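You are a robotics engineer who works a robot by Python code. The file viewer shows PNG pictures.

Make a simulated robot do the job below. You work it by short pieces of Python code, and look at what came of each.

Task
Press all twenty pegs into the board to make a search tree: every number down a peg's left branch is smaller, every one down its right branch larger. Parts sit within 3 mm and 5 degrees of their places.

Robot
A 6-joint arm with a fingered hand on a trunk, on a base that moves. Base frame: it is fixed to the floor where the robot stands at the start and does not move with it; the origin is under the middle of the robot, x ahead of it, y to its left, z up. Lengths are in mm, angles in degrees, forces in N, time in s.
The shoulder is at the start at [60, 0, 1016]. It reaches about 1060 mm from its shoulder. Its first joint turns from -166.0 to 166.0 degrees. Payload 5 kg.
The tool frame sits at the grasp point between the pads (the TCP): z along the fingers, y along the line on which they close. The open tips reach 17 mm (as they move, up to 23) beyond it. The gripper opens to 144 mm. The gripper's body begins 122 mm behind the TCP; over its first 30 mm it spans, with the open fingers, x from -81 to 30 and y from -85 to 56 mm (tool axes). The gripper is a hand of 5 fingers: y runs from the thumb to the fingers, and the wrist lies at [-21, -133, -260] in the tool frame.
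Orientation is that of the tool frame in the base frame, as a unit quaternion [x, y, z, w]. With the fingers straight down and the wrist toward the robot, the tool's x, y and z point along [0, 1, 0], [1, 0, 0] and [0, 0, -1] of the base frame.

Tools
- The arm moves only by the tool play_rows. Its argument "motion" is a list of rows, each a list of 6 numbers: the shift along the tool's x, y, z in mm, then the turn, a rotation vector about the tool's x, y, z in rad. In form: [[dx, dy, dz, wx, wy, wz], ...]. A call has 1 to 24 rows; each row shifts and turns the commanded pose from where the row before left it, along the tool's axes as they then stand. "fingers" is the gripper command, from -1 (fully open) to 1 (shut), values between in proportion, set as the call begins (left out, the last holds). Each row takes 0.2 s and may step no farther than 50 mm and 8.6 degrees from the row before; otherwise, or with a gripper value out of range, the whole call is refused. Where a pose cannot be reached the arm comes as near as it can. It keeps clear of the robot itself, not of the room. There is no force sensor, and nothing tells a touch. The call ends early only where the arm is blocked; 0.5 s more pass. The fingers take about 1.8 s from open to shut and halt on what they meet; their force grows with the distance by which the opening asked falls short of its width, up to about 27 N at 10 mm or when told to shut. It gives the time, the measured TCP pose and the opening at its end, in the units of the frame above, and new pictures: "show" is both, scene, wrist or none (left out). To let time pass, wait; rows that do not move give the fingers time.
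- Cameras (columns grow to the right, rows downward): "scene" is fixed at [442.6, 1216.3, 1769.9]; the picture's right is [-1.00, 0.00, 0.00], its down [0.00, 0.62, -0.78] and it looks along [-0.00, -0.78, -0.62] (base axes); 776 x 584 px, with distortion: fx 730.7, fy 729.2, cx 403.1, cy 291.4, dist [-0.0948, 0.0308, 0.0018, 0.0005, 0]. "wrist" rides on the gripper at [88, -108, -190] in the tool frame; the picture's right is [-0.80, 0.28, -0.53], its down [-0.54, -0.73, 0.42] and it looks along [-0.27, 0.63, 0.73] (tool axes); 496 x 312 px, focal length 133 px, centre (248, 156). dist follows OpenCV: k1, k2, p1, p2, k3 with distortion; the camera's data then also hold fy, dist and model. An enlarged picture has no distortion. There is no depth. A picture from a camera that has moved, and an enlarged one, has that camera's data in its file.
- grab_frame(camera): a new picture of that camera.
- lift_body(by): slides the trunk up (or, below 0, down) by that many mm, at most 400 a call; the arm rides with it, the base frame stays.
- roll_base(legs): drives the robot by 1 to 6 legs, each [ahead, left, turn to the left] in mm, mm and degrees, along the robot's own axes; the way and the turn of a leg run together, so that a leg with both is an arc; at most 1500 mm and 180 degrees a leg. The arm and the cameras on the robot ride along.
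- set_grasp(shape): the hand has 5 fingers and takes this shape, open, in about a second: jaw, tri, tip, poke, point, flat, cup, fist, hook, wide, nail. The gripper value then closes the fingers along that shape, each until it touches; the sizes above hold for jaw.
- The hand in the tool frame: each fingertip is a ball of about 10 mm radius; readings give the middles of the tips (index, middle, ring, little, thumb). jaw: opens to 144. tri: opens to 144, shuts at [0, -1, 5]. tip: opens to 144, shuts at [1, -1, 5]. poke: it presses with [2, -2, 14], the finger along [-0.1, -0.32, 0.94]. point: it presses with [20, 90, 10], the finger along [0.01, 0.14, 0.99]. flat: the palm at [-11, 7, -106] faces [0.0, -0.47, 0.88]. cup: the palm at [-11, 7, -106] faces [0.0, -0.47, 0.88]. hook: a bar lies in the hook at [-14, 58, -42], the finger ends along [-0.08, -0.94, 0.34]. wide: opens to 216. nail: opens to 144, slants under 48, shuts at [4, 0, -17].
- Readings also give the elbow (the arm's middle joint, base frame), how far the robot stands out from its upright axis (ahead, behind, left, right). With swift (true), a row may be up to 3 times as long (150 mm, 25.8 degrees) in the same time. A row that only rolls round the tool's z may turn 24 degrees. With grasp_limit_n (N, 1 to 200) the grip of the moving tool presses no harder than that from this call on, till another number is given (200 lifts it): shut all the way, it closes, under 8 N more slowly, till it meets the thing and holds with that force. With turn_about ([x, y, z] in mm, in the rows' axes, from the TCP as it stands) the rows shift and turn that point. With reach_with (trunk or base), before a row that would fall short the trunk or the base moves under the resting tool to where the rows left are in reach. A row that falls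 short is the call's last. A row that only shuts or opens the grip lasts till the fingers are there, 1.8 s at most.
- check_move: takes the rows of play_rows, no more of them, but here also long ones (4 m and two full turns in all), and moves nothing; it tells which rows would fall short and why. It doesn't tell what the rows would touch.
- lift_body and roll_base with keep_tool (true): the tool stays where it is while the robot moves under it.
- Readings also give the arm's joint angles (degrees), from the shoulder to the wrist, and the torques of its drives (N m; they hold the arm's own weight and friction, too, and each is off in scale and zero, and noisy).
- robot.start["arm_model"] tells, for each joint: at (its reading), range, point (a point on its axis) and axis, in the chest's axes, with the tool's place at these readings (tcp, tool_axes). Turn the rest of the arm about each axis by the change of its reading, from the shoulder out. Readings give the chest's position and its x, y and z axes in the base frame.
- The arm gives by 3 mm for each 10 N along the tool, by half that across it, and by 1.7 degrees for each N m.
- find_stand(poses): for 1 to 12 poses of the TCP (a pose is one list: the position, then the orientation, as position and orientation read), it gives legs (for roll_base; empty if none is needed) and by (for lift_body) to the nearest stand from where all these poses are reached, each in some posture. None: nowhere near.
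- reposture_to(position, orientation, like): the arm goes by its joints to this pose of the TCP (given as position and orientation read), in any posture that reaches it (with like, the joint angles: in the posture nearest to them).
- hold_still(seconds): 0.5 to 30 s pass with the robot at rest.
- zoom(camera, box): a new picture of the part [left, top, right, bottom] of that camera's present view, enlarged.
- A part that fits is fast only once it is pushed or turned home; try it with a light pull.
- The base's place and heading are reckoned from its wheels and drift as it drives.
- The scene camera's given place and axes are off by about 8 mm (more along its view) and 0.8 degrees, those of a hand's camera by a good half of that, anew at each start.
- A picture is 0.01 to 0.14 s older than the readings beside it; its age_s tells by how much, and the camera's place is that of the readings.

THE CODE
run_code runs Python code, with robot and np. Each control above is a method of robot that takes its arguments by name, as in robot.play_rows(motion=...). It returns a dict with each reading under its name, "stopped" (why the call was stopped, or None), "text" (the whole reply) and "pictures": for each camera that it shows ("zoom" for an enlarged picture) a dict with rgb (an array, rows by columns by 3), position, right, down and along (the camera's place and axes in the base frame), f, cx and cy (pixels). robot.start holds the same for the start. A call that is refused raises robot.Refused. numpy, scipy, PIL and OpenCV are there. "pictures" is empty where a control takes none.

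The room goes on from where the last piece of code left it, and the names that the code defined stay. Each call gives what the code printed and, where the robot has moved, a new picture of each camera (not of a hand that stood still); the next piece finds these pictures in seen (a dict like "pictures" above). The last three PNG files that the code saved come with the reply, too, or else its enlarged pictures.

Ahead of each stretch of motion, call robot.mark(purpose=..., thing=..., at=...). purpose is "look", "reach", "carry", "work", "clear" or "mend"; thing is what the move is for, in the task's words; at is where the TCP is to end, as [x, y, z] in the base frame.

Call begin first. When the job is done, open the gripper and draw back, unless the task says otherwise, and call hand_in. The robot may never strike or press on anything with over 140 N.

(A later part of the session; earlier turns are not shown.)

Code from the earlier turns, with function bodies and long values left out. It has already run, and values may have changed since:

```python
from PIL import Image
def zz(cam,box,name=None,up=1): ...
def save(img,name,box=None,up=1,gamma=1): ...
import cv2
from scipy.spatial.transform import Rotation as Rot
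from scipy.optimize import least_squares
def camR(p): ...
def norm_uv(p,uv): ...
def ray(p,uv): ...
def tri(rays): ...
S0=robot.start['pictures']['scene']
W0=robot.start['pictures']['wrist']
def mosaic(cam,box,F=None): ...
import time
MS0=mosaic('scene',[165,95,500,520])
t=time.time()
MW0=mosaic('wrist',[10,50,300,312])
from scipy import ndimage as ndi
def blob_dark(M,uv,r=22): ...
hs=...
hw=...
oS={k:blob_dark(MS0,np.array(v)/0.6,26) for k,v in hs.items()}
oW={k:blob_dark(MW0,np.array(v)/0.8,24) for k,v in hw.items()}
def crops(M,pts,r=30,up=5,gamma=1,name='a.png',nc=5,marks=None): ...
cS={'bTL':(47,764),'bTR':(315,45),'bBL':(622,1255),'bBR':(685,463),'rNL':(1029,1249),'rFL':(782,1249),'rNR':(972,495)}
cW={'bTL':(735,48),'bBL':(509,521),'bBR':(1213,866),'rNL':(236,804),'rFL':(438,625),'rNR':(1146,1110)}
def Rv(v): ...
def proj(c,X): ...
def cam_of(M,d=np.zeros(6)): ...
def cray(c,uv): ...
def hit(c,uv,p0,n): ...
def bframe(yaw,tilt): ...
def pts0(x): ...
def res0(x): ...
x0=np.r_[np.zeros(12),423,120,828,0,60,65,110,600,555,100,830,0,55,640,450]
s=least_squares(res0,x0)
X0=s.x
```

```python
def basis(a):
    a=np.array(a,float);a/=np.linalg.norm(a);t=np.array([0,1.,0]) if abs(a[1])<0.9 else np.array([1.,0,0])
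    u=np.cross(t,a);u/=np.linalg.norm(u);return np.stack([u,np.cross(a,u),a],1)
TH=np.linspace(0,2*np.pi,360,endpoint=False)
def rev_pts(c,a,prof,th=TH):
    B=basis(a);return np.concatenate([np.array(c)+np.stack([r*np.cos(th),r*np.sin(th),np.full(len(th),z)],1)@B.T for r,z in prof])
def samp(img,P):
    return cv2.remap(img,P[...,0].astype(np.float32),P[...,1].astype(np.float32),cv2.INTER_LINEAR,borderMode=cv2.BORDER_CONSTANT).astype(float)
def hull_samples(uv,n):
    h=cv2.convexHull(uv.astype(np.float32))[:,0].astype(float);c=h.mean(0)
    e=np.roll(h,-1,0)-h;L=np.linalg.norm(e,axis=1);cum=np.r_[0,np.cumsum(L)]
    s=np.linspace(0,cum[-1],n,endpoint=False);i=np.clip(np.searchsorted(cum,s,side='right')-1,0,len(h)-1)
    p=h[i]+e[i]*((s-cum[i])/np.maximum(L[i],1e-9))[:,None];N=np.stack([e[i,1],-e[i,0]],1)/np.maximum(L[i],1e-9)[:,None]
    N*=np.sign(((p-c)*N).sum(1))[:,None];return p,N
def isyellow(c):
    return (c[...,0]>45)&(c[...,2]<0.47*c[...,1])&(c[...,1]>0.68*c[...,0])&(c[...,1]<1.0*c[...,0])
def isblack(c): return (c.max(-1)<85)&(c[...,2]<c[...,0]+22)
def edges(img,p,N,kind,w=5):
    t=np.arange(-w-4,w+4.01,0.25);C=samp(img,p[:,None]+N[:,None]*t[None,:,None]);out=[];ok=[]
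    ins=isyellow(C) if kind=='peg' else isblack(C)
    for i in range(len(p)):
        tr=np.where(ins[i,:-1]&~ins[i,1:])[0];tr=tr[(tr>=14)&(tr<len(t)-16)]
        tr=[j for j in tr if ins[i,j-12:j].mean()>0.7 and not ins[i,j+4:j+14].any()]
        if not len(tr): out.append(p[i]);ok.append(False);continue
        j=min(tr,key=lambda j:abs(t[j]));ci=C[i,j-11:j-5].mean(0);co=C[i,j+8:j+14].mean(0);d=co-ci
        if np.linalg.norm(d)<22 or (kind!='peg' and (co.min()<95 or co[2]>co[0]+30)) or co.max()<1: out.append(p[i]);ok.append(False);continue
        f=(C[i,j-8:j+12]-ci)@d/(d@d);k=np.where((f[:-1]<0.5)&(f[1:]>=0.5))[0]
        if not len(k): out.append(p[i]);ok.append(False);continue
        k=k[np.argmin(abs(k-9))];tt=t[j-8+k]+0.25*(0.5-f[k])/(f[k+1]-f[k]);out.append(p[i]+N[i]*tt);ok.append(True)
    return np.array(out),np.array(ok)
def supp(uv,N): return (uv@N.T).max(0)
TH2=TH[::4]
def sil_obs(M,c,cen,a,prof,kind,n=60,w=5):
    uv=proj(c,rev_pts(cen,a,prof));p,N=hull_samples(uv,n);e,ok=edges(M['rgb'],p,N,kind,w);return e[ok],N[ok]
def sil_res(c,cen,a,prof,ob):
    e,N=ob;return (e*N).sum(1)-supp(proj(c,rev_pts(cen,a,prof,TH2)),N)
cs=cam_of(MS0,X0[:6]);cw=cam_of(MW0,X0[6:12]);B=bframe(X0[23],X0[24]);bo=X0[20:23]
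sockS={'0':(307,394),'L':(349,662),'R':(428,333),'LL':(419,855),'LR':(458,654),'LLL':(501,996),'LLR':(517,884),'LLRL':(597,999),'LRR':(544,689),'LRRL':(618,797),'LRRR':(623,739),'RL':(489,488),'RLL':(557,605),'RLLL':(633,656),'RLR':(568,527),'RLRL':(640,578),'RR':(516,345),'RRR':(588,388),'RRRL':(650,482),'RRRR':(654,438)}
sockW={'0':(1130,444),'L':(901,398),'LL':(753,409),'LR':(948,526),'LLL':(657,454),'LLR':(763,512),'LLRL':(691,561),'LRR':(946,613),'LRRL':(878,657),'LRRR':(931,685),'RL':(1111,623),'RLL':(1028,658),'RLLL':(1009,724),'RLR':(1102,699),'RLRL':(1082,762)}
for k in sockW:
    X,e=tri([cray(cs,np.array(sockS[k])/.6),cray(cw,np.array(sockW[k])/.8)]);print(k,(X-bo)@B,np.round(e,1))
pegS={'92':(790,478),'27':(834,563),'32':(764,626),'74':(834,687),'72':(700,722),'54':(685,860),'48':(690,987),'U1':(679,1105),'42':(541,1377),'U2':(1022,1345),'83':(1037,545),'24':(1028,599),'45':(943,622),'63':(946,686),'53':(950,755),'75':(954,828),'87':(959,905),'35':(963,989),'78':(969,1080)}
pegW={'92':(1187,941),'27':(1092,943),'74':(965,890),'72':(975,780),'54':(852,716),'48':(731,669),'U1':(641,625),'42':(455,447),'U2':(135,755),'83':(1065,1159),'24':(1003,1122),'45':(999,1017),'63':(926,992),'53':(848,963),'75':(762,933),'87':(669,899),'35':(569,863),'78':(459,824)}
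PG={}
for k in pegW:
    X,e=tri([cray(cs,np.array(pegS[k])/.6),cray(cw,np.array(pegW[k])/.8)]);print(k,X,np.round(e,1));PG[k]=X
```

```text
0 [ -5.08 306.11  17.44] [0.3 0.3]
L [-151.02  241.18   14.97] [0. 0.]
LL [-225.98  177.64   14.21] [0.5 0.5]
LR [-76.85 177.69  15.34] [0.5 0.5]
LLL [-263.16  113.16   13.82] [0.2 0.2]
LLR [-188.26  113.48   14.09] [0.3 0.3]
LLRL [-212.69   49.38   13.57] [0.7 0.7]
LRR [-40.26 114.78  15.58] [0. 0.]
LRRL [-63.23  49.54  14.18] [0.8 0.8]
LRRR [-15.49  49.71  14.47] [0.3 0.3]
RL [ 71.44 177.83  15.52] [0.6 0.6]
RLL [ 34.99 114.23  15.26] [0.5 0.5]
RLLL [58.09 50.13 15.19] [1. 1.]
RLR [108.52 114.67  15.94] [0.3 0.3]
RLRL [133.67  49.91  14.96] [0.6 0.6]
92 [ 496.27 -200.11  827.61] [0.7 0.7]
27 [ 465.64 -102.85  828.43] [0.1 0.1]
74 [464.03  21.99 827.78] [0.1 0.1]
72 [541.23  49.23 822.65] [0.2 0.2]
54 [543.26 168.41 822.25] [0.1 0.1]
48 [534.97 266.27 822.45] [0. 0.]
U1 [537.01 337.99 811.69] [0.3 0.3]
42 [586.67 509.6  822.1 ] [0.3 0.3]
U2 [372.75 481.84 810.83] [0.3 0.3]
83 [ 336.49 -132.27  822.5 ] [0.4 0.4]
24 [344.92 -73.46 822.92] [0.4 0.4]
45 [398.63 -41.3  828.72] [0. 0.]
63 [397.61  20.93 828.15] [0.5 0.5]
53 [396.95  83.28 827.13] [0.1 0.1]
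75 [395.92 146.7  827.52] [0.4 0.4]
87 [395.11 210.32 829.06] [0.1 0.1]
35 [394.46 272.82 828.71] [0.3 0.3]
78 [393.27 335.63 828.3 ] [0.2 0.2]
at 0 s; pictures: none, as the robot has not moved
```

```python
ren={'RLLL':'RLLR','RLRL':'RLRR'}
sockS={ren.get(k,k):v for k,v in sockS.items()};sockW={ren.get(k,k):v for k,v in sockW.items()}
SK=list(sockS);PK=list(pegS);rackp=['27','74','45','63','53','75','87','35','78']
SU={k:((hit(cs,np.array(v)/.6,bo+15*B[:,2],B[:,2])-bo)@B)[:2] for k,v in sockS.items()}
PG['32']=hit(cs,np.array(pegS['32'])/.6,[0,0,822.4],np.array([0,0,1.]))
def pprof(R,h,ch=1.2): return [(R-ch,0),(R-0.3*ch,-0.3*ch),(R,-ch),(R,-h)]
def sprof(R,h): return [(R-0.5,0),(R,-0.5),(R,-h)]
UP=np.array([0,0,1.])
# x: 27 base, then Rp,hp,Rs,hs,ztab,ztop_table,ztop_rack, sockets(2 each), pegs(2 each)
def unpack(x):
    d={};d['B']=bframe(x[23],x[24]);d['bo']=x[20:23];Rp,hp,Rs,hs,zt,z1,z2=x[27:34]
    d['obj']={}
    for i,k in enumerate(SK): d['obj']['s'+k]=(d['bo']+d['B']@[x[34+2*i],x[35+2*i],hs],d['B'][:,2],sprof(Rs,hs),'sock')
    for i,k in enumerate(PK):
        xy=x[74+2*i:76+2*i]
        if k[0]=='U': d['obj']['p'+k]=(np.r_[xy,zt],-UP,pprof(Rp,hp),'peg')
        else: d['obj']['p'+k]=(np.r_[xy,z2 if k in rackp else z1],UP,pprof(Rp,hp),'peg')
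    return d
x1=np.r_[X0,16,14,12.5,15,796.5,822.4,828.3,np.concatenate([SU[k] for k in SK]),np.concatenate([PG[k][:2] for k in PK])]
for it in range(3):
    d=unpack(x1);OB=[]
    for vi,(M,dd) in enumerate([(MS0,x1[:6]),(MW0,x1[6:12])]):
        c=cam_of(M,dd)
        for k,(cen,a,pr,kind) in d['obj'].items():
            if vi==1 and k[1:] not in (sockW if k[0]=='s' else pegW): continue
            ob=sil_obs(M,c,cen,a,pr,kind,n=40,w=7 if it==0 else 3)
            if len(ob[0])>8: OB.append((vi,k,ob))
    def res1(x):
        d=unpack(x);cc=[cam_of(MS0,x[:6]),cam_of(MW0,x[6:12])]
        return np.concatenate([res0(x[:27])]+[sil_res(cc[vi],*d['obj'][k][:3],ob)/0.7 for vi,k,ob in OB])
    s=least_squares(res1,x1,loss='soft_l1',max_nfev=8,x_scale='jac');x1=s.x;print(it,len(OB),np.sqrt(np.mean(s.fun**2)))
print(x1[:34]);d=unpack(x1)
for i,k in enumerate(SK):print(k,x1[34+2*i:36+2*i],d['obj']['s'+k][0])
for i,k in enumerate(PK):print(k,d['obj']['p'+k][0])
cc=[cam_of(MS0,x1[:6]),cam_of(MW0,x1[6:12])]
print([(vi,k,len(ob[0]),round(float(np.sqrt(np.mean(sil_res(cc[vi],*d['obj'][k][:3],ob)**2))),2)) for vi,k,ob in OB])
```

```text
0 72 2.24397824306871
1 72 0.8429017246221494
2 72 0.8386804488705292
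[ -3.6    4.68   5.07  -0.22  -0.29  -0.48   0.88   0.35  -3.43   0.13   0.07  -0.   429.62 115.57 814.38   0.78  63.06  66.08 116.02 630.44 560.09 115.95
 828.58   0.83  55.05 660.94 359.55  15.8   14.16  10.85  14.22 796.41 822.42 828.42]
0 [ -1.06 305.06] [ 723.18  119.38 1086.77]
L [-151.35  241.13] [ 684.37  269.12 1034.37]
R [149.08 240.84] [ 688.57  -31.28 1034.13]
LL [-226.55  177.07] [646.58 343.78 981.86]
LR [-76.25 176.93] [648.69 193.5  981.75]
LLL [-264.09  113.03] [609.35 380.78 929.37]
LLR [-189.04  112.92] [610.38 305.74 929.28]
LLRL [-213.05   48.89] [573.35 329.22 876.81]
LRR [-38.77 112.81] [612.5  155.48 929.19]
LRRL [-62.91  48.72] [575.44 179.09 876.67]
LRRR [-14.8   48.69] [576.11 130.98 876.64]
RL [ 73.92 176.77] [650.77  43.34 981.61]
RLL [ 36.3  112.73] [613.54  80.42 929.12]
RLLR [60.36 48.64] [577.18  55.83 876.59]
RLR [111.41 112.66] [614.59   5.32 929.07]
RLRR [135.35  48.57] [578.22 -19.15 876.54]
RR [224.12 176.69] [ 652.91 -106.84  981.55]
RRR [261.7  112.57] [ 616.72 -144.95  929.  ]
RRRL [237.55  48.47] [ 579.65 -121.34  876.46]
RRRR [285.67  48.45] [ 580.34 -169.45  876.44]
92 [ 496.77 -207.09  822.42]
27 [ 465.6  -104.66  828.42]
32 [507.87 -46.5  822.42]
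74 [463.87  21.39 828.42]
72 [542.04  47.66 822.42]
54 [543.69 168.11 822.42]
48 [535.32 265.82 822.42]
U1 [537.08 337.46 796.41]
42 [587.33 510.09 822.42]
U2 [372.76 482.11 796.41]
83 [ 336.96 -134.33  822.42]
24 [345.09 -75.9  822.42]
45 [398.66 -42.54 828.42]
63 [397.77  20.5  828.42]
53 [396.91  83.5  828.42]
75 [396.08 146.59 828.42]
87 [395.26 209.68 828.42]
35 [394.37 272.76 828.42]
78 [393.55 335.86 828.42]
[(0, 's0', 32, 0.28), (0, 'sL', 33, 0.23), (0, 'sR', 35, 0.25), (0, 'sLL', 32, 0.25), (0, 'sLR', 35, 0.18), (0, 'sLLL', 38, 0.22), (0, 'sLLR', 35, 0.23), (0, 'sLLRL', 39, 0.19), (0, 'sLRR', 32, 0.19), (0, 'sLRRL', 36, 0.17), (0, 'sLRRR', 34, 0.19), (0, 'sRL', 37, 0.18), (0, 'sRLL', 36, 0.18), (0, 'sRLLR', 36, 0.17), (0, 'sRLR', 36, 0.18), (0, 'sRLRR', 38, 0.17), (0, 'sRR', 35, 0.21), (0, 'sRRR', 36, 0.2), (0, 'sRRRL', 38, 0.17), (0, 'sRRRR', 34, 0.18), (0, 'p92', 18, 2.09), (0, 'p27', 36, 0.72), (0, 'p32', 18, 0.35), (0, 'p74', 34, 0.57), (0, 'p72', 33, 0.4), (0, 'p54', 31, 0.29), (0, 'p48', 33, 0.44), (0, 'pU1', 29, 0.37), (0, 'p42', 33, 0.37), (0, 'pU2', 31, 0.53), (0, 'p83', 35, 0.54), (0, 'p24', 29, 0.76), (0, 'p45', 39, 0.4), (0, 'p63', 39, 0.48), (0, 'p53', 33, 0.44), (0, 'p75', 34, 0.34), (0, 'p87', 32, 0.34), (0, 'p35', 40, 0.45), (0, 'p78', 40, 0.43), (1, 's0', 27, 0.77), (1, 'sL', 32, 0.16), (1, 'sLL', 26, 0.11), (1, 'sLR', 36, 0.23), (1, 'sLLL', 39, 0.16), (1, 'sLLR', 36, 0.19), (1, 'sLLRL', 38, 0.17), (1, 'sLRR', 33, 0.18), (1, 'sLRRL', 38, 0.18), (1, 'sLRRR', 37, 0.16), (1, 'sRL', 34, 0.11), (1, 'sRLL', 36, 0.17), (1, 'sRLLR', 38, 0.2), (1, 'sRLR', 35, 0.19), (1, 'sRLRR', 36, 0.66), (1, 'p92', 38, 0.57), (1, 'p27', 38, 0.45), (1, 'p74', 37, 0.47), (1, 'p72', 29, 1.53), (1, 'p54', 31, 1.05), (1, 'p48', 39, 2.04), (1, 'pU1', 28, 0.93), (1, 'p42', 33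, 0.82), (1, 'pU2', 24, 0.56), (1, 'p83', 33, 0.75), (1, 'p24', 21, 2.31), (1, 'p45', 38, 0.25), (1, 'p63', 40, 0.43), (1, 'p53', 38, 0.93), (1, 'p75', 34, 0.52), (1, 'p87', 32, 0.41), (1, 'p35', 37, 0.38), (1, 'p78', 36, 0.45)]
at 0 s; pictures: none, as the robot has not moved
```

```python
def fit_obj(views,cen,a,prof,kind,free_axis=True,w0=8,n=72,prior=None):
    cen=np.array(cen,float);a=np.array(a,float)
    for it in range(4):
        obs=[sil_obs(M,c,cen,a,prof,kind,n=n,w=w0 if it<2 else 3) for M,c in views];Bq=basis(a)
        def un(x):
            aa=a+Bq[:,:2]@np.radians(x[3:5]);return cen+x[:3],aa/np.linalg.norm(aa)
        def f(x):
            c_,a_=un(x)
            return np.concatenate([sil_res(c,c_,a_,prof,ob)/0.5 for (M,c),ob in zip(views,obs) if len(ob[0])]+[x[3:5]/(30 if free_axis else 0.01),x[:3]/50]+([prior(c_,a_)] if prior else []))
        s=least_squares(f,np.zeros(5),loss='cauchy');cen,a=un(s.x)
    return cen,a,obs,np.sqrt(np.diag(np.linalg.inv(s.jac.T@s.jac))),np.median(abs(s.fun))*0.5
PP=pprof(15.85,14.1)
V0=[(MS0,cc[0]),(MW0,cc[1])]
for k in PK:
    if k=='32': continue
    cen,a,pr,kind=d['obj']['p'+k]
    if k=='92': cen=PG[k]
    r=fit_obj(V0,cen,a,PP,'peg');print(k,r[0],np.degrees(r[1][:2]),r[3],round(r[4],2))
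    if k=='92': r92=r
crops(MS0,[proj(cc[0],r92[0]),proj(cc[0],d['obj']['p32'][0])],r=90,up=3,name='a.png',nc=2,marks=[r92[2][0][0],[]])
crops(MW0,[proj(cc[1],r92[0])],r=60,up=5,name='b.png',nc=1,marks=[r92[2][1][0]])
```

```text
92 [ 496.55 -203.12  827.83] [ 2.83 -4.77] [0.08 0.21 0.16 0.47 0.27] 0.23
27 [ 465.76 -104.74  828.22] [0.78 0.65] [0.08 0.14 0.13 0.42 0.35] 0.13
74 [463.87  21.34 828.16] [-0.2   0.82] [0.06 0.1  0.1  0.4  0.36] 0.16
72 [542.06  47.57 822.34] [ 0.05 -0.73] [0.09 0.13 0.12 0.48 0.28] 0.14
54 [543.67 167.96 822.3 ] [ 0.07 -0.95] [0.08 0.11 0.1  0.48 0.28] 0.2
48 [535.17 265.74 822.44] [-0.22 -0.76] [0.07 0.07 0.08 0.5  0.31] 0.2
U1 [537.05 337.51 796.39] [-0.06  0.75] [0.07 0.08 0.07 0.46 0.34] 0.08
42 [587.36 510.03 822.35] [ 0.04 -0.17] [0.07 0.07 0.06 0.46 0.45] 0.19
U2 [372.72 482.19 796.41] [-0.19  0.87] [0.07 0.06 0.05 0.43 0.44] 0.11
83 [ 336.95 -134.48  822.31] [-0.08 -0.82] [0.06 0.16 0.13 0.42 0.28] 0.17
24 [345.13 -75.69 822.5 ] [-0.02 -0.21] [0.09 0.14 0.12 0.5  0.27] 0.2
45 [398.64 -42.55 828.31] [-0.21  0.49] [0.06 0.11 0.1  0.37 0.28] 0.14
63 [397.77  20.37 828.12] [-0.07  0.63] [0.05 0.09 0.09 0.35 0.31] 0.13
53 [396.93  83.48 828.12] [-0.    0.81] [0.06 0.08 0.09 0.36 0.37] 0.15
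75 [395.95 146.52 828.18] [-1.01  0.35] [0.05 0.07 0.08 0.35 0.34] 0.12
87 [395.24 209.59 828.4 ] [-0.11 -0.71] [0.04 0.06 0.07 0.31 0.33] 0.14
35 [394.31 272.83 828.56] [-0.85 -0.04] [0.05 0.06 0.07 0.36 0.31] 0.21
78 [393.59 335.91 828.59] [ 0.21 -0.16] [0.05 0.06 0.06 0.3  0.34] 0.17
at 0 s; pictures: a.png, b.png
```

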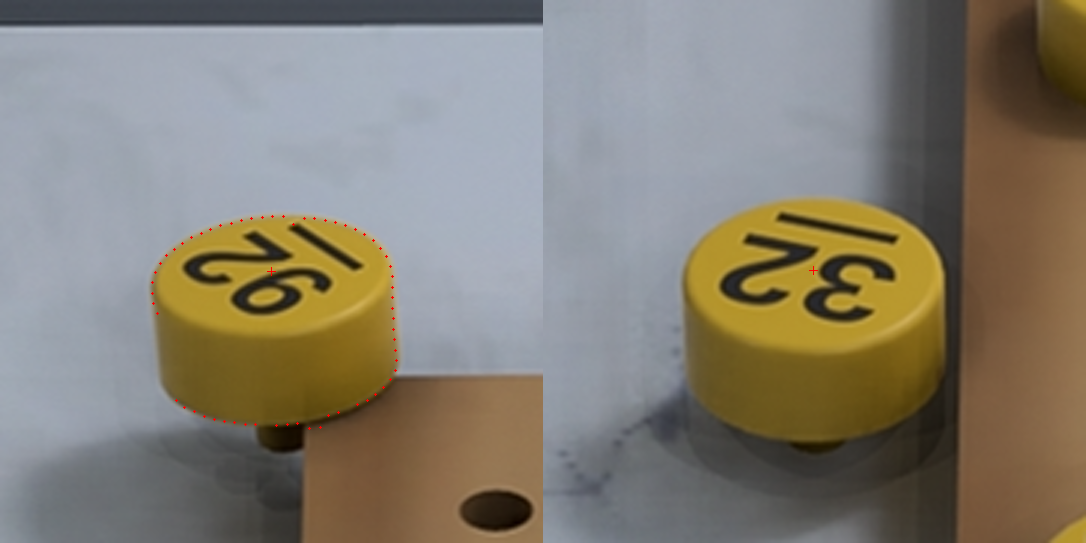

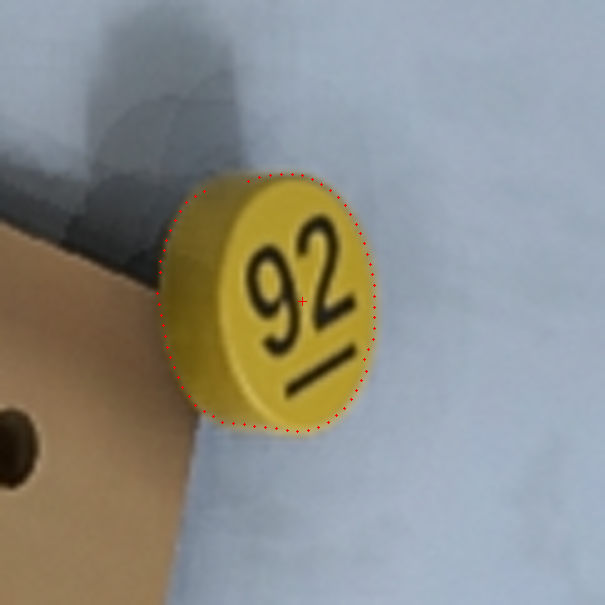

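```python
def rectify(M,c,o,ex,ey,w,h,s):
    u,v=np.meshgrid(np.arange(w*s)/s,np.arange(h*s)/s);X=np.array(o)+u[...,None]*np.array(ex)+v[...,None]*np.array(ey)
    uv=proj(c,X);return cv2.remap(M['rgb'],uv[...,0].astype(np.float32),uv[...,1].astype(np.float32),cv2.INTER_LINEAR)
a=rectify(MS0,cc[0],[900,600,810],[0,-1,0],[-1,0,0],1000,620,1);b=rectify(MW0,cc[1],[900,600,810],[0,-1,0],[-1,0,0],1000,620,1)
save(np.vstack([a,b]),'a.png')
AM=robot.start['arm_model'];CH0=np.array(robot.start['chest position'])
AX=np.array(AM['axis']);AP=np.array(AM['point']);Q0=np.array(AM['at']);RNG=np.array(AM['range'])
def orth(M):
    U,_,Vt=np.linalg.svd(M);return U@Vt
def fk(q,full=False):
    R=np.eye(3);t=np.zeros(3);pts=[]
    for i in range(7):
        pts.append(R@AP[i]+t)
        if i==2: continue
        Ri=Rv(AX[i]/np.linalg.norm(AX[i])*np.radians(q[i]-Q0[i]));t=R@(AP[i]-Ri@AP[i])+t;R=R@Ri
    p=R@np.array(AM['tcp'])+t;Rt=R@orth(np.array(AM['tool_axes']).T)
    return (p,Rt,np.array(pts)) if full else (p,Rt)
IDX=[0,1,3,4,5,6]
def ik(p,R,q0,ch=None):
    ch=CH0 if ch is None else ch
    q=np.array(q0,float)
    for it in range(60):
        pp,RR=fk(q);e=np.r_[p-ch-pp,300*Rot.from_matrix(R@RR.T).as_rotvec()]
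        if np.linalg.norm(e)<0.05:break
        J=np.zeros((6,6));Rc=np.eye(3);t=np.zeros(3);j=0
        for i in range(7):
            if i==2:continue
            ax=Rc@AX[i]/np.linalg.norm(AX[i]);pt=Rc@AP[i]+t;J[:,j]=np.r_[np.cross(ax,pp-pt),300*ax];j+=1
            Ri=Rv(AX[i]/np.linalg.norm(AX[i])*np.radians(q[i]-Q0[i]));t=Rc@(AP[i]-Ri@AP[i])+t;Rc=Rc@Ri
        dq=np.degrees(np.linalg.solve(J.T@J+25*np.eye(6),J.T@e));dq*=min(1,15/np.abs(dq).max());q[IDX]+=dq
    return q,np.linalg.norm(e)
R0=np.array([[0,1,0],[1,0,0],[0,0,-1.]]).T
print(fk(Q0,True)); print((AP-np.array(AM['tcp']))@R0)
print(robot.check_move(motion=[[0,0,300,0,0,0]])['text'])
```

```text
(array([519.4, 138.3, 190.9]), array([[-0.,  1.,  0.],
       [ 1.,  0.,  0.],
       [ 0.,  0., -1.]]), array([[  59.7,   -0.6, -171.4],
       [  59.6,   -0.7,    0.3],
       [  33.9,  -10. ,  102.8],
       [   9.5,  -18.9,  352.1],
       [ 126.3,   23.2,  410.1],
       [ 386. ,  116.7,  451. ],
       [ 428.1,  116.8,  395.1]]))
[[-138.9 -459.7  362.3]
 [-139.  -459.8  190.6]
 [-148.3 -485.5   88.1]
 [-157.2 -509.9 -161.2]
 [-115.1 -393.1 -219.2]
 [ -21.6 -133.4 -260.1]
 [ -21.5  -91.3 -204.2]]
every row is in reach
fingertips at the last pose, as now bent (base frame): [[601.0, 148.0, 901.0], [602.0, 123.0, 900.0], [603.0, 100.0, 906.0], [600.0, 78.0, 932.0], [437.0, 139.0, 903.0]]
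at 0 s; pictures: scene, wrist, a.png
```

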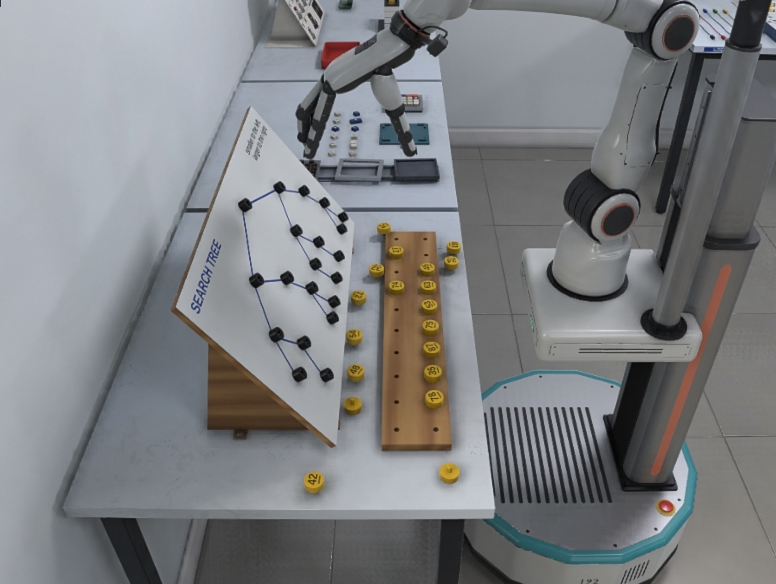

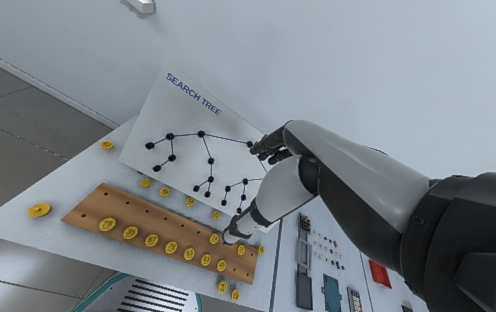

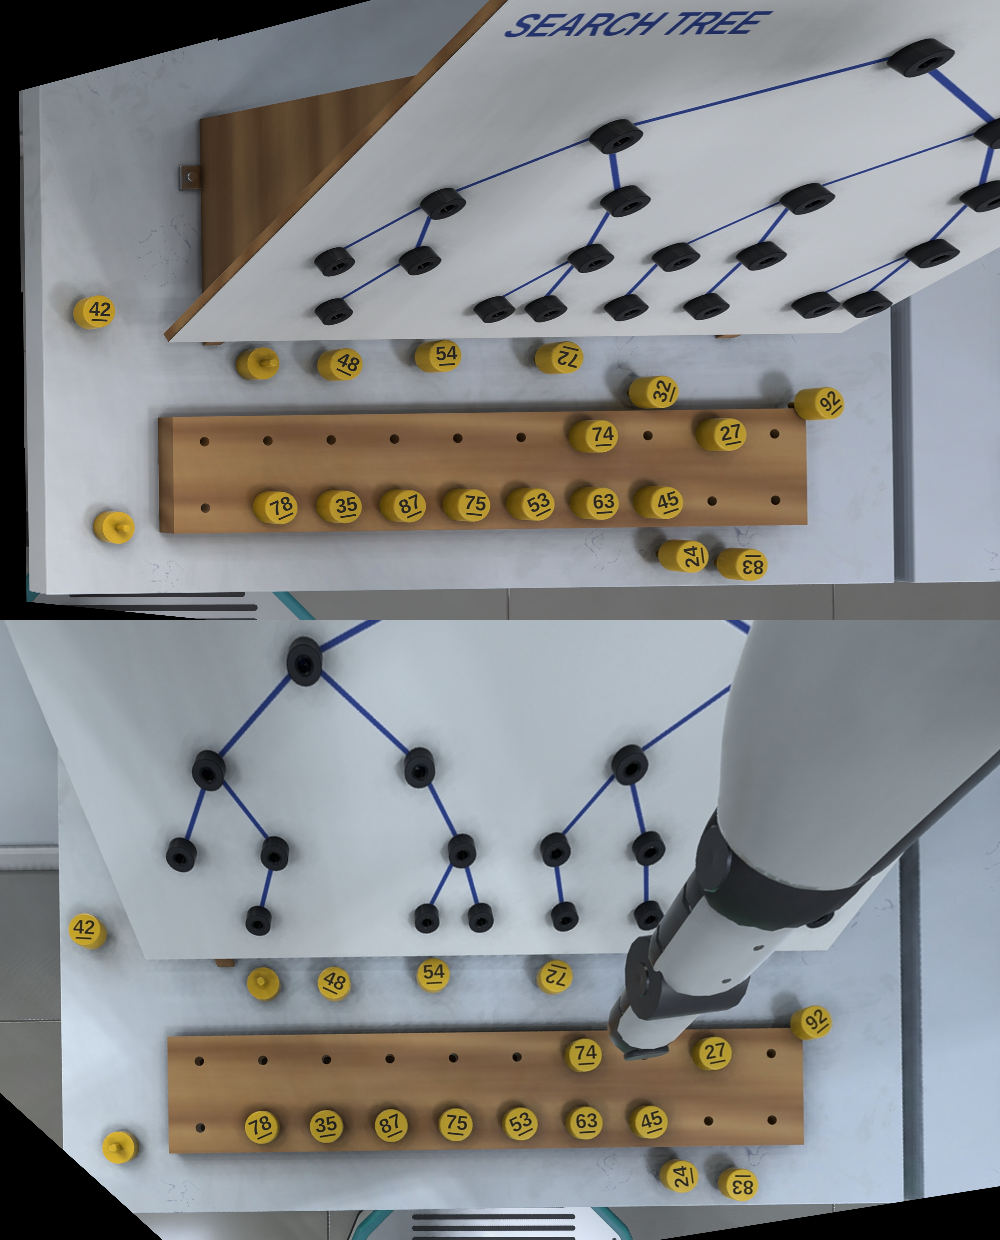

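```python
p=zz('scene',[280,0,500,165]);save(p['rgb'],'b.png',up=1.5)
print(camR(W0).T@R0, (np.array(W0['position'])-robot.start['position'])@R0)
```

```text
[[-0.8   0.28 -0.53]
 [-0.54 -0.73  0.42]
 [-0.27  0.63  0.73]] [  84.3 -108.4 -189.5]
at 0 s; pictures: b.png
```

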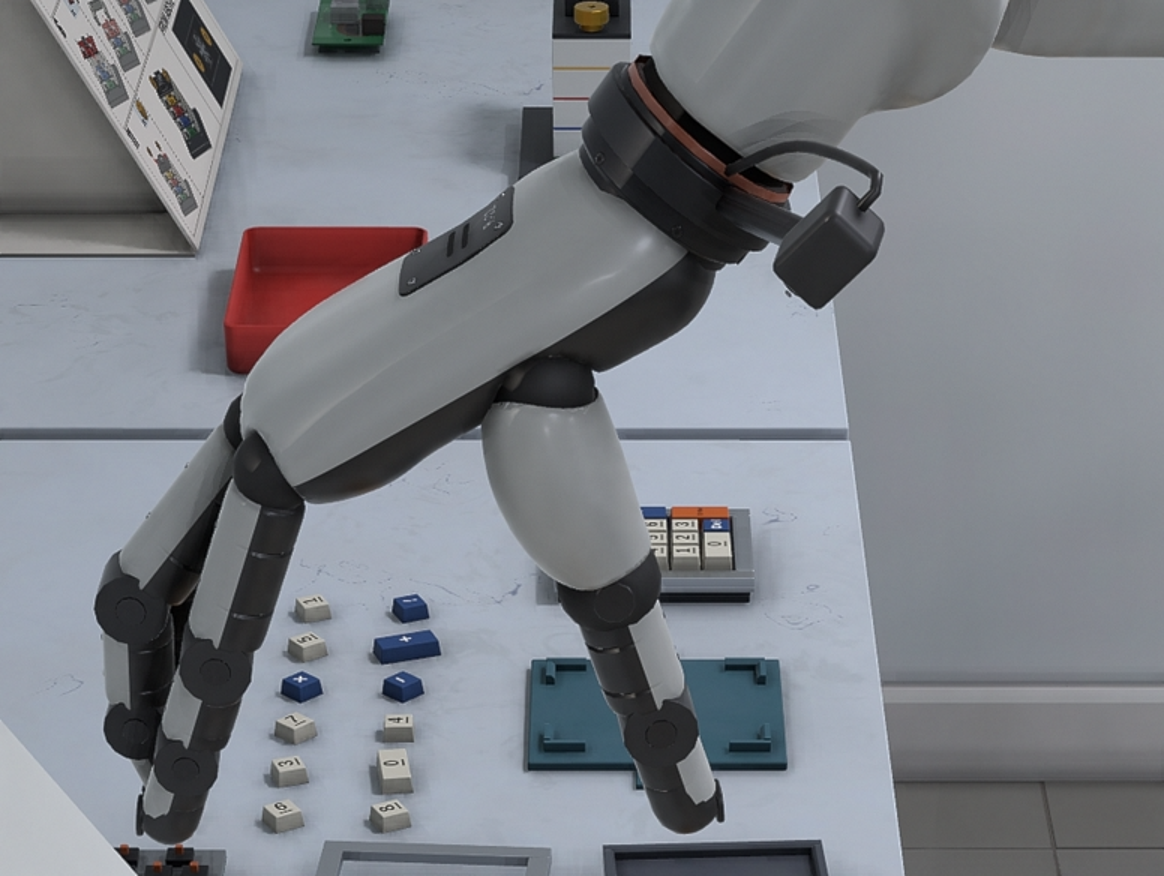

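```python
p=zz('wrist',[240,150,496,312]);save(p['rgb'],'a.png',up=2)
p=zz('scene',[440,330,776,584]);save(p['rgb'],'b.png')
p=zz('scene',[230,0,480,190]);save(p['rgb'],'c.png')
m=isyellow(S0['rgb'].astype(float));l,n=ndi.label(m)
print([(np.round(ndi.center_of_mass(l==i)[::-1]).tolist(),int((l==i).sum())) for i in range(1,n+1) if (l==i).sum()>3])
```

```text
[([392.0, 2.0], 4), ([384.0, 229.0], 99), ([453.0, 248.0], 101), ([396.0, 253.0], 144), ([451.0, 263.0], 115), ([426.0, 270.0], 147), ([377.0, 270.0], 129), ([384.0, 270.0], 7), ([396.0, 288.0], 168), ([428.0, 288.0], 159), ([358.0, 297.0], 129), ([429.0, 307.0], 176), ([430.0, 319.0], 7), ([430.0, 328.0], 201), ([354.0, 337.0], 160), ([431.0, 350.0], 236), ([432.0, 374.0], 266), ([355.0, 373.0], 187), ([433.0, 399.0], 289), ([352.0, 405.0], 213), ([449.0, 473.0], 268), ([314.0, 482.0], 280)]
at 0 s; pictures: a.png, b.png, c.png
```

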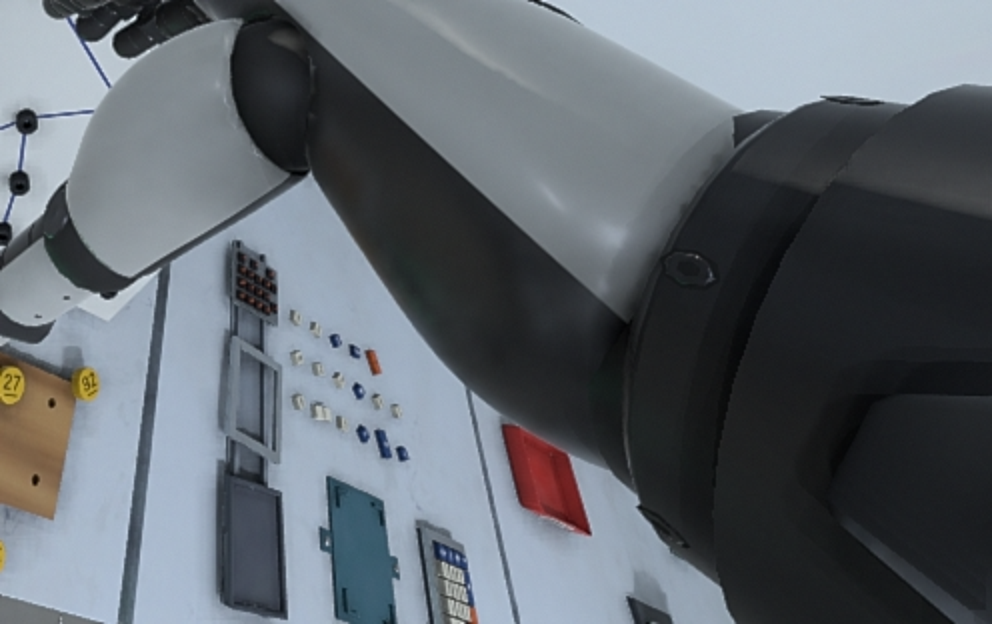

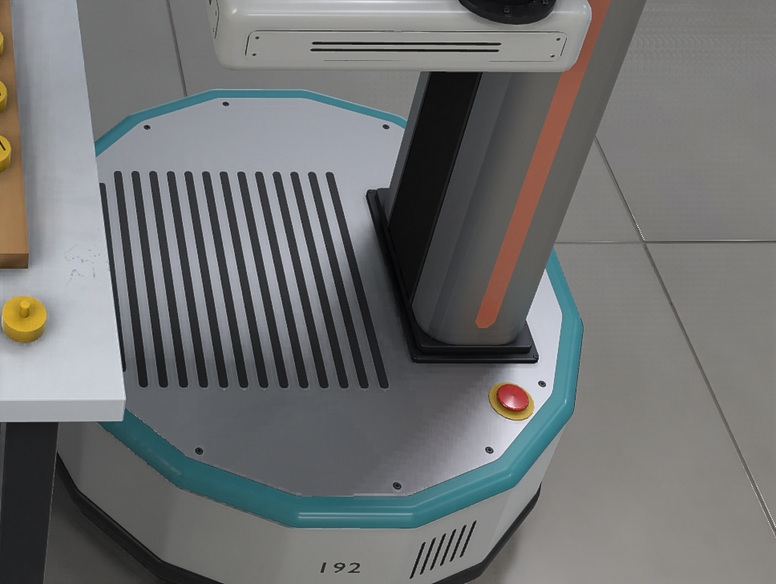

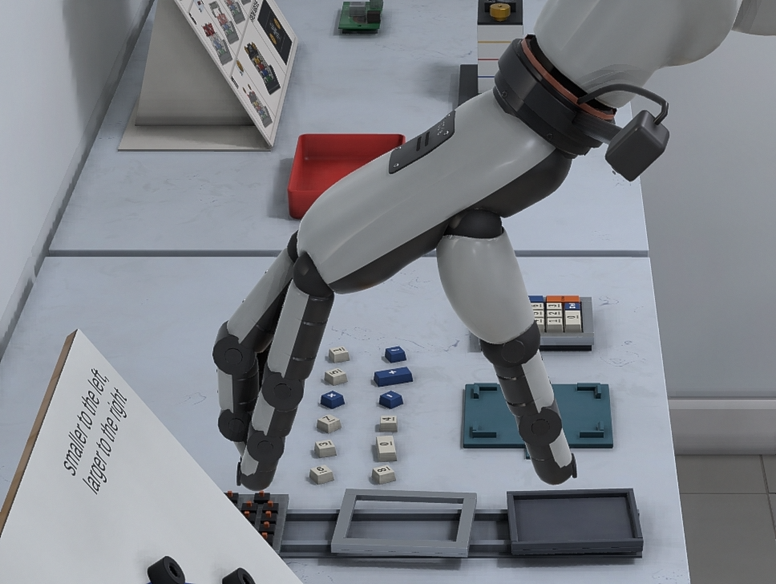

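```python
from scipy.spatial.transform import Slerp
ST={'P':np.array([520.,140.,1205.]),'R':R0.copy(),'q':Q0.copy(),'ch':CH0.copy(),'last':robot.start}
LOG=[]
def note_reply(r):
    ST['last']=r;ST['q']=np.array(r['joint angles']);ST['ch']=np.array(r['chest position'])
    LOG.append((ST['P'].copy(),ST['R'].copy(),{k:v for k,v in r.items() if k not in('pictures','text')}))
def meas(r=None):
    r=r or ST['last'];return np.array(r['position']),Rot.from_quat(r['orientation']).as_matrix()
def ang(Ra,Rb): return np.degrees(np.linalg.norm(Rot.from_matrix(Ra.T@Rb).as_rotvec()))
def dense(wps,blend=30):
    # polyline through waypoints with rounded corners
    P=[np.array(w[0],float) for w in wps];R=[w[1] for w in wps]
    L=[max(np.linalg.norm(P[i+1]-P[i]),ang(R[i],R[i+1])*5.6,1e-3) for i in range(len(P)-1)];cum=np.r_[0,np.cumsum(L)]
    sl=Slerp(cum,Rot.from_matrix(np.array(R)))
    def lin(s):
        s=min(max(s,0),cum[-1]);return np.array([np.interp(s,cum,[p[j] for p in P]) for j in range(3)]),sl(s)
    out=[]
    for s in np.linspace(0,cum[-1],max(8,int(cum[-1]/2))):
        p,r=lin(s)
        for i in range(1,len(P)-1):
            b=min(wps[i][2] if len(wps[i])>2 else blend,L[i-1]/2,L[i]/2)
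            if b>0 and abs(s-cum[i])<b:
                t=(s-cum[i]+b)/(2*b);pa,ra=lin(cum[i]-b);pb,rb=lin(cum[i]+b);rm=Rot.from_matrix(R[i])
                p=(1-t)**2*pa+2*t*(1-t)*P[i]+t*t*pb;r=rm*Rot.from_rotvec((1-t)**2*(rm.inv()*ra).as_rotvec()+t*t*(rm.inv()*rb).as_rotvec())
        out.append((p,r.as_matrix()))
    return out
def plan(wps,v=44,v0=14,v1=10,acc=12,start=None,blend=30):
    D=dense([start or (ST['P'],ST['R'])]+list(wps),blend)
    ds=[max(np.linalg.norm(D[i+1][0]-D[i][0]),ang(D[i][1],D[i+1][1])*5.6,1e-6) for i in range(len(D)-1)];cum=np.r_[0,np.cumsum(ds)];Lt=cum[-1]
    n=1
    while True:
        st=np.array([min(v,v0+acc*i,v1+acc*(n-1-i)) for i in range(n)],float)
        if st.sum()>=Lt:break
        n+=1
    ss=np.minimum(np.cumsum(st)*Lt/st.sum(),Lt);sl=Slerp(cum,Rot.from_matrix(np.array([x[1] for x in D])));PP_=np.array([x[0] for x in D])
    return [(np.array([np.interp(s,cum,PP_[:,j]) for j in range(3)]),sl(s).as_matrix()) for s in ss]
def rows_of(poses,start=None):
    P,R=start or (ST['P'],ST['R']);rows=[]
    for p,r in poses:
        rows.append([float(x) for x in np.r_[R.T@(p-P),Rot.from_matrix(R.T@r).as_rotvec()]]);P,R=p,r
    return rows
def play(poses,**kw):
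    n=int(np.ceil(len(poses)/24));r=None
    for ch in np.array_split(np.arange(len(poses)),n):
        ps=[poses[i] for i in ch];r=robot.play_rows(motion=rows_of(ps),**kw);kw.pop('fingers',None)
        ST['P'],ST['R']=ps[-1][0].copy(),ps[-1][1].copy();note_reply(r)
        if r['stopped']: print('STOPPED',r['text']);raise RuntimeError('stopped')
    return r
def show():
    r=ST['last'];p,R=meas();print('t',r['time_s'],'cmd',ST['P'],'meas-cmd',p-ST['P'],'rot',np.degrees(Rot.from_matrix(R@ST['R'].T).as_rotvec()),'open',r['opening'],'q',r['joint angles'],'ch',r['chest position']);print(' tips',r['fingertips'])
def ikpath(poses,q=None,ch=None):
    q=ST['q'] if q is None else q;Q=[];E=[]
    for p,R in poses:
        q,e=ik(p,R,q,ST['ch'] if ch is None else ch);Q.append(q);E.append(e)
    return np.array(Q),np.array(E)
def Ry(a): return Rv([0,np.radians(a),0])
def Rx(a): return Rv([np.radians(a),0,0])
def Rz(a): return Rv([0,0,np.radians(a)])
def fing(op): return float(1-2*op/144.)
robot.mark(purpose='reach',thing='upside-down peg at the front left',at=[373,482,807])
r=robot.set_grasp(shape='tip');note_reply(r);print(r['text'])
p=zz('scene',[280,0,500,165]);save(p['rgb'],'b.png',up=1.5)
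for a in (45,60,70):
    R=R0@Ry(-a);print(a,R[:,2],R[:,0],ikpath(plan([([373,482,807],R)]))[0][-1])
```

```text
time_s: 0.9
position: [520.1, 140.2, 1205.3]
orientation: [0.708, 0.707, 0.0, 0.001]
opening: 139.9
shape: tip
fingertips: [[1.0, 75.3, 5.5], [-12.8, -4.9, -60.1], [-37.2, -10.2, -74.9], [-52.2, -13.1, -79.4], [0.3, -82.9, 3.3]]
joint angles: [-19.8, -14.9, 0.0, 96.5, -34.3, 75.1, 1.0]
joint torques: [-1.25, -13.61, 0.74, -18.07, -0.71, -1.97, 0.12]
elbow: [9.8, -19.2, 1367.3]
trunk travel left (down, up): [-425.0, 165.0]
robot x, y, heading: [1.2, 1.9, 0.1]
stands out: [610.0, 319.0, 319.0, 319.0]
chest position: [0.6, -0.1, 1015.7]
chest axes: [[1.0, 0.0, -0.0003], [0.0, 1.0, -0.0007], [0.0003, 0.0007, 1.0]]
45 [ 0.   -0.71 -0.71] [ 0.    0.71 -0.71] [-74.6   53.89   0.    68.59 -83.08 111.25  36.54]
60 [ 0.   -0.87 -0.5 ] [ 0.    0.5  -0.87] [ -75.56   67.18    0.     51.44 -100.85  133.44   11.24]
70 [ 0.   -0.94 -0.34] [ 0.    0.34 -0.94] [ -76.     77.52    0.     37.61 -120.6   151.97  -13.38]
at 1 s; pictures: scene, wrist, b.png
```

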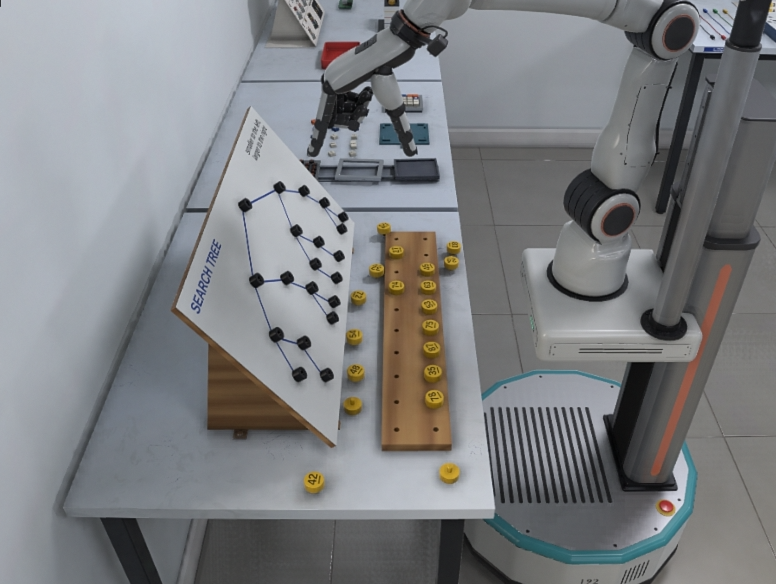

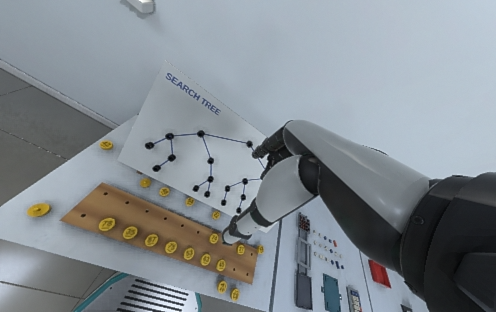

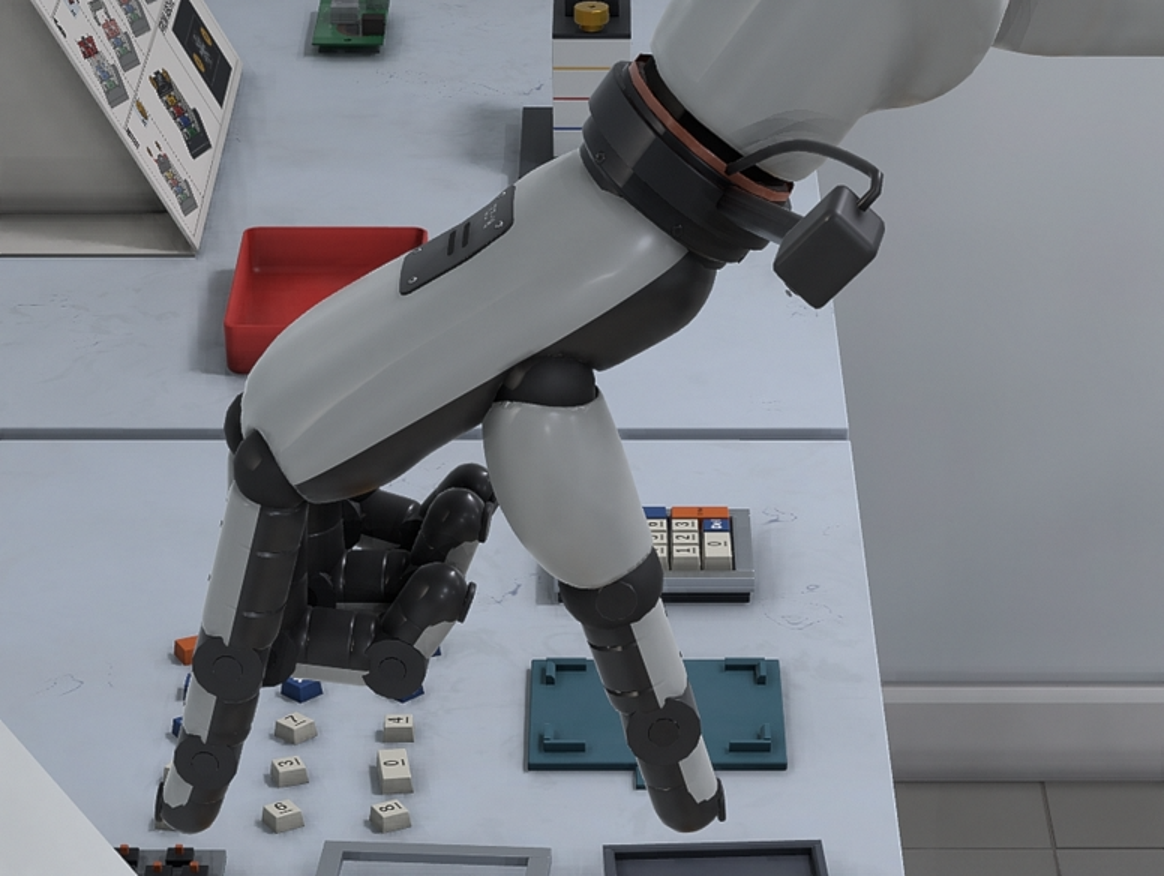

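```python
DS=x1[:6].copy();DW=x1[6:12].copy()
c=cam_of(p,DS);P_,R_=meas()
def tp(uv,xt): 
    X=hit(c,np.array(uv)/1.5,P_+R_[:,0]*xt,R_[:,0]);return (X-P_)@R_
for n,uv,xt in [('itip',(186,805),1),('iDIP',(205,760),5),('iPIP',(225,668),10),('iMCP',(268,470),19),('ttip',(682,803),0),('tIP',(663,731),3),('tMP',(612,590),6),('tCMC',(545,400),5),('mtip',(436,592),-13),('mDIP',(397,668),-12),('mPIP',(278,655),-10),('rtip',(456,515),-37),('rDIP',(415,575),-36),('rPIP',(305,570),-35),('ltip',(470,488),-52),('lDIP',(420,520),-54),('lPIP',(335,510),-56),('cam',(828,245),92),('flange',(690,165),-21),('back1',(250,375),-10),('back2',(580,150),-21),('palm',(480,420),5)]:
    print(n,tp(uv,xt))
w=seen['wrist'];print((np.array(w['position'])-P_)@R_)
MS1=mosaic('scene',[290,100,420,198]);c1=cam_of(MS1,DS)
tips=np.array(ST['last']['fingertips'])
def ball(cen,r,c,n=40):
    d=cen-c[0];return proj(c,rev_pts(cen,d,[(r,0)],TH[::360//n]))
crops(MS1,[proj(c1,P_+R_@tips[i]) for i in(0,4)],r=70,up=4,name='a.png',nc=2,gamma=0.7,marks=[ball(P_+R_@tips[i],10,c1) for i in (0,4)])
MW1=mosaic('wrist',[205,125,289,255]);c2=cam_of(MW1,DW)
crops(MW1,[proj(c2,P_+R_@tips[i]) for i in(0,4)],r=70,up=4,name='c.png',nc=2,gamma=0.7,marks=[ball(P_+R_@tips[i],10,c2) for i in (0,4)])
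```

```text
itip [ 1.   78.36  6.1 ]
iDIP [  5.    70.67 -11.77]
iPIP [ 10.    61.66 -45.54]
iMCP [  19.     43.65 -113.11]
ttip [ -0.   -79.43   4.56]
tIP [  3.   -73.22 -21.95]
tMP [  6.   -57.39 -70.28]
tCMC [   5.    -37.73 -129.39]
mtip [-13.    -2.53 -60.47]
mDIP [-12.    10.44 -35.36]
mPIP [-10.    47.35 -40.42]
rtip [-37.    -7.99 -75.19]
rDIP [-36.     5.45 -55.59]
rPIP [-35.    39.99 -57.44]
ltip [-52.   -11.75 -77.66]
lDIP [-54.     4.51 -66.02]
lPIP [-56.    31.55 -68.28]
cam [  92.   -115.86 -207.12]
flange [ -21.    -79.79 -189.6 ]
back1 [ -10.     50.52 -130.36]
back2 [ -21.    -47.92 -193.68]
palm [   5.    -18.43 -123.14]
[  85.58 -107.65 -190.87]
at 1 s; pictures: a.png, c.png
```

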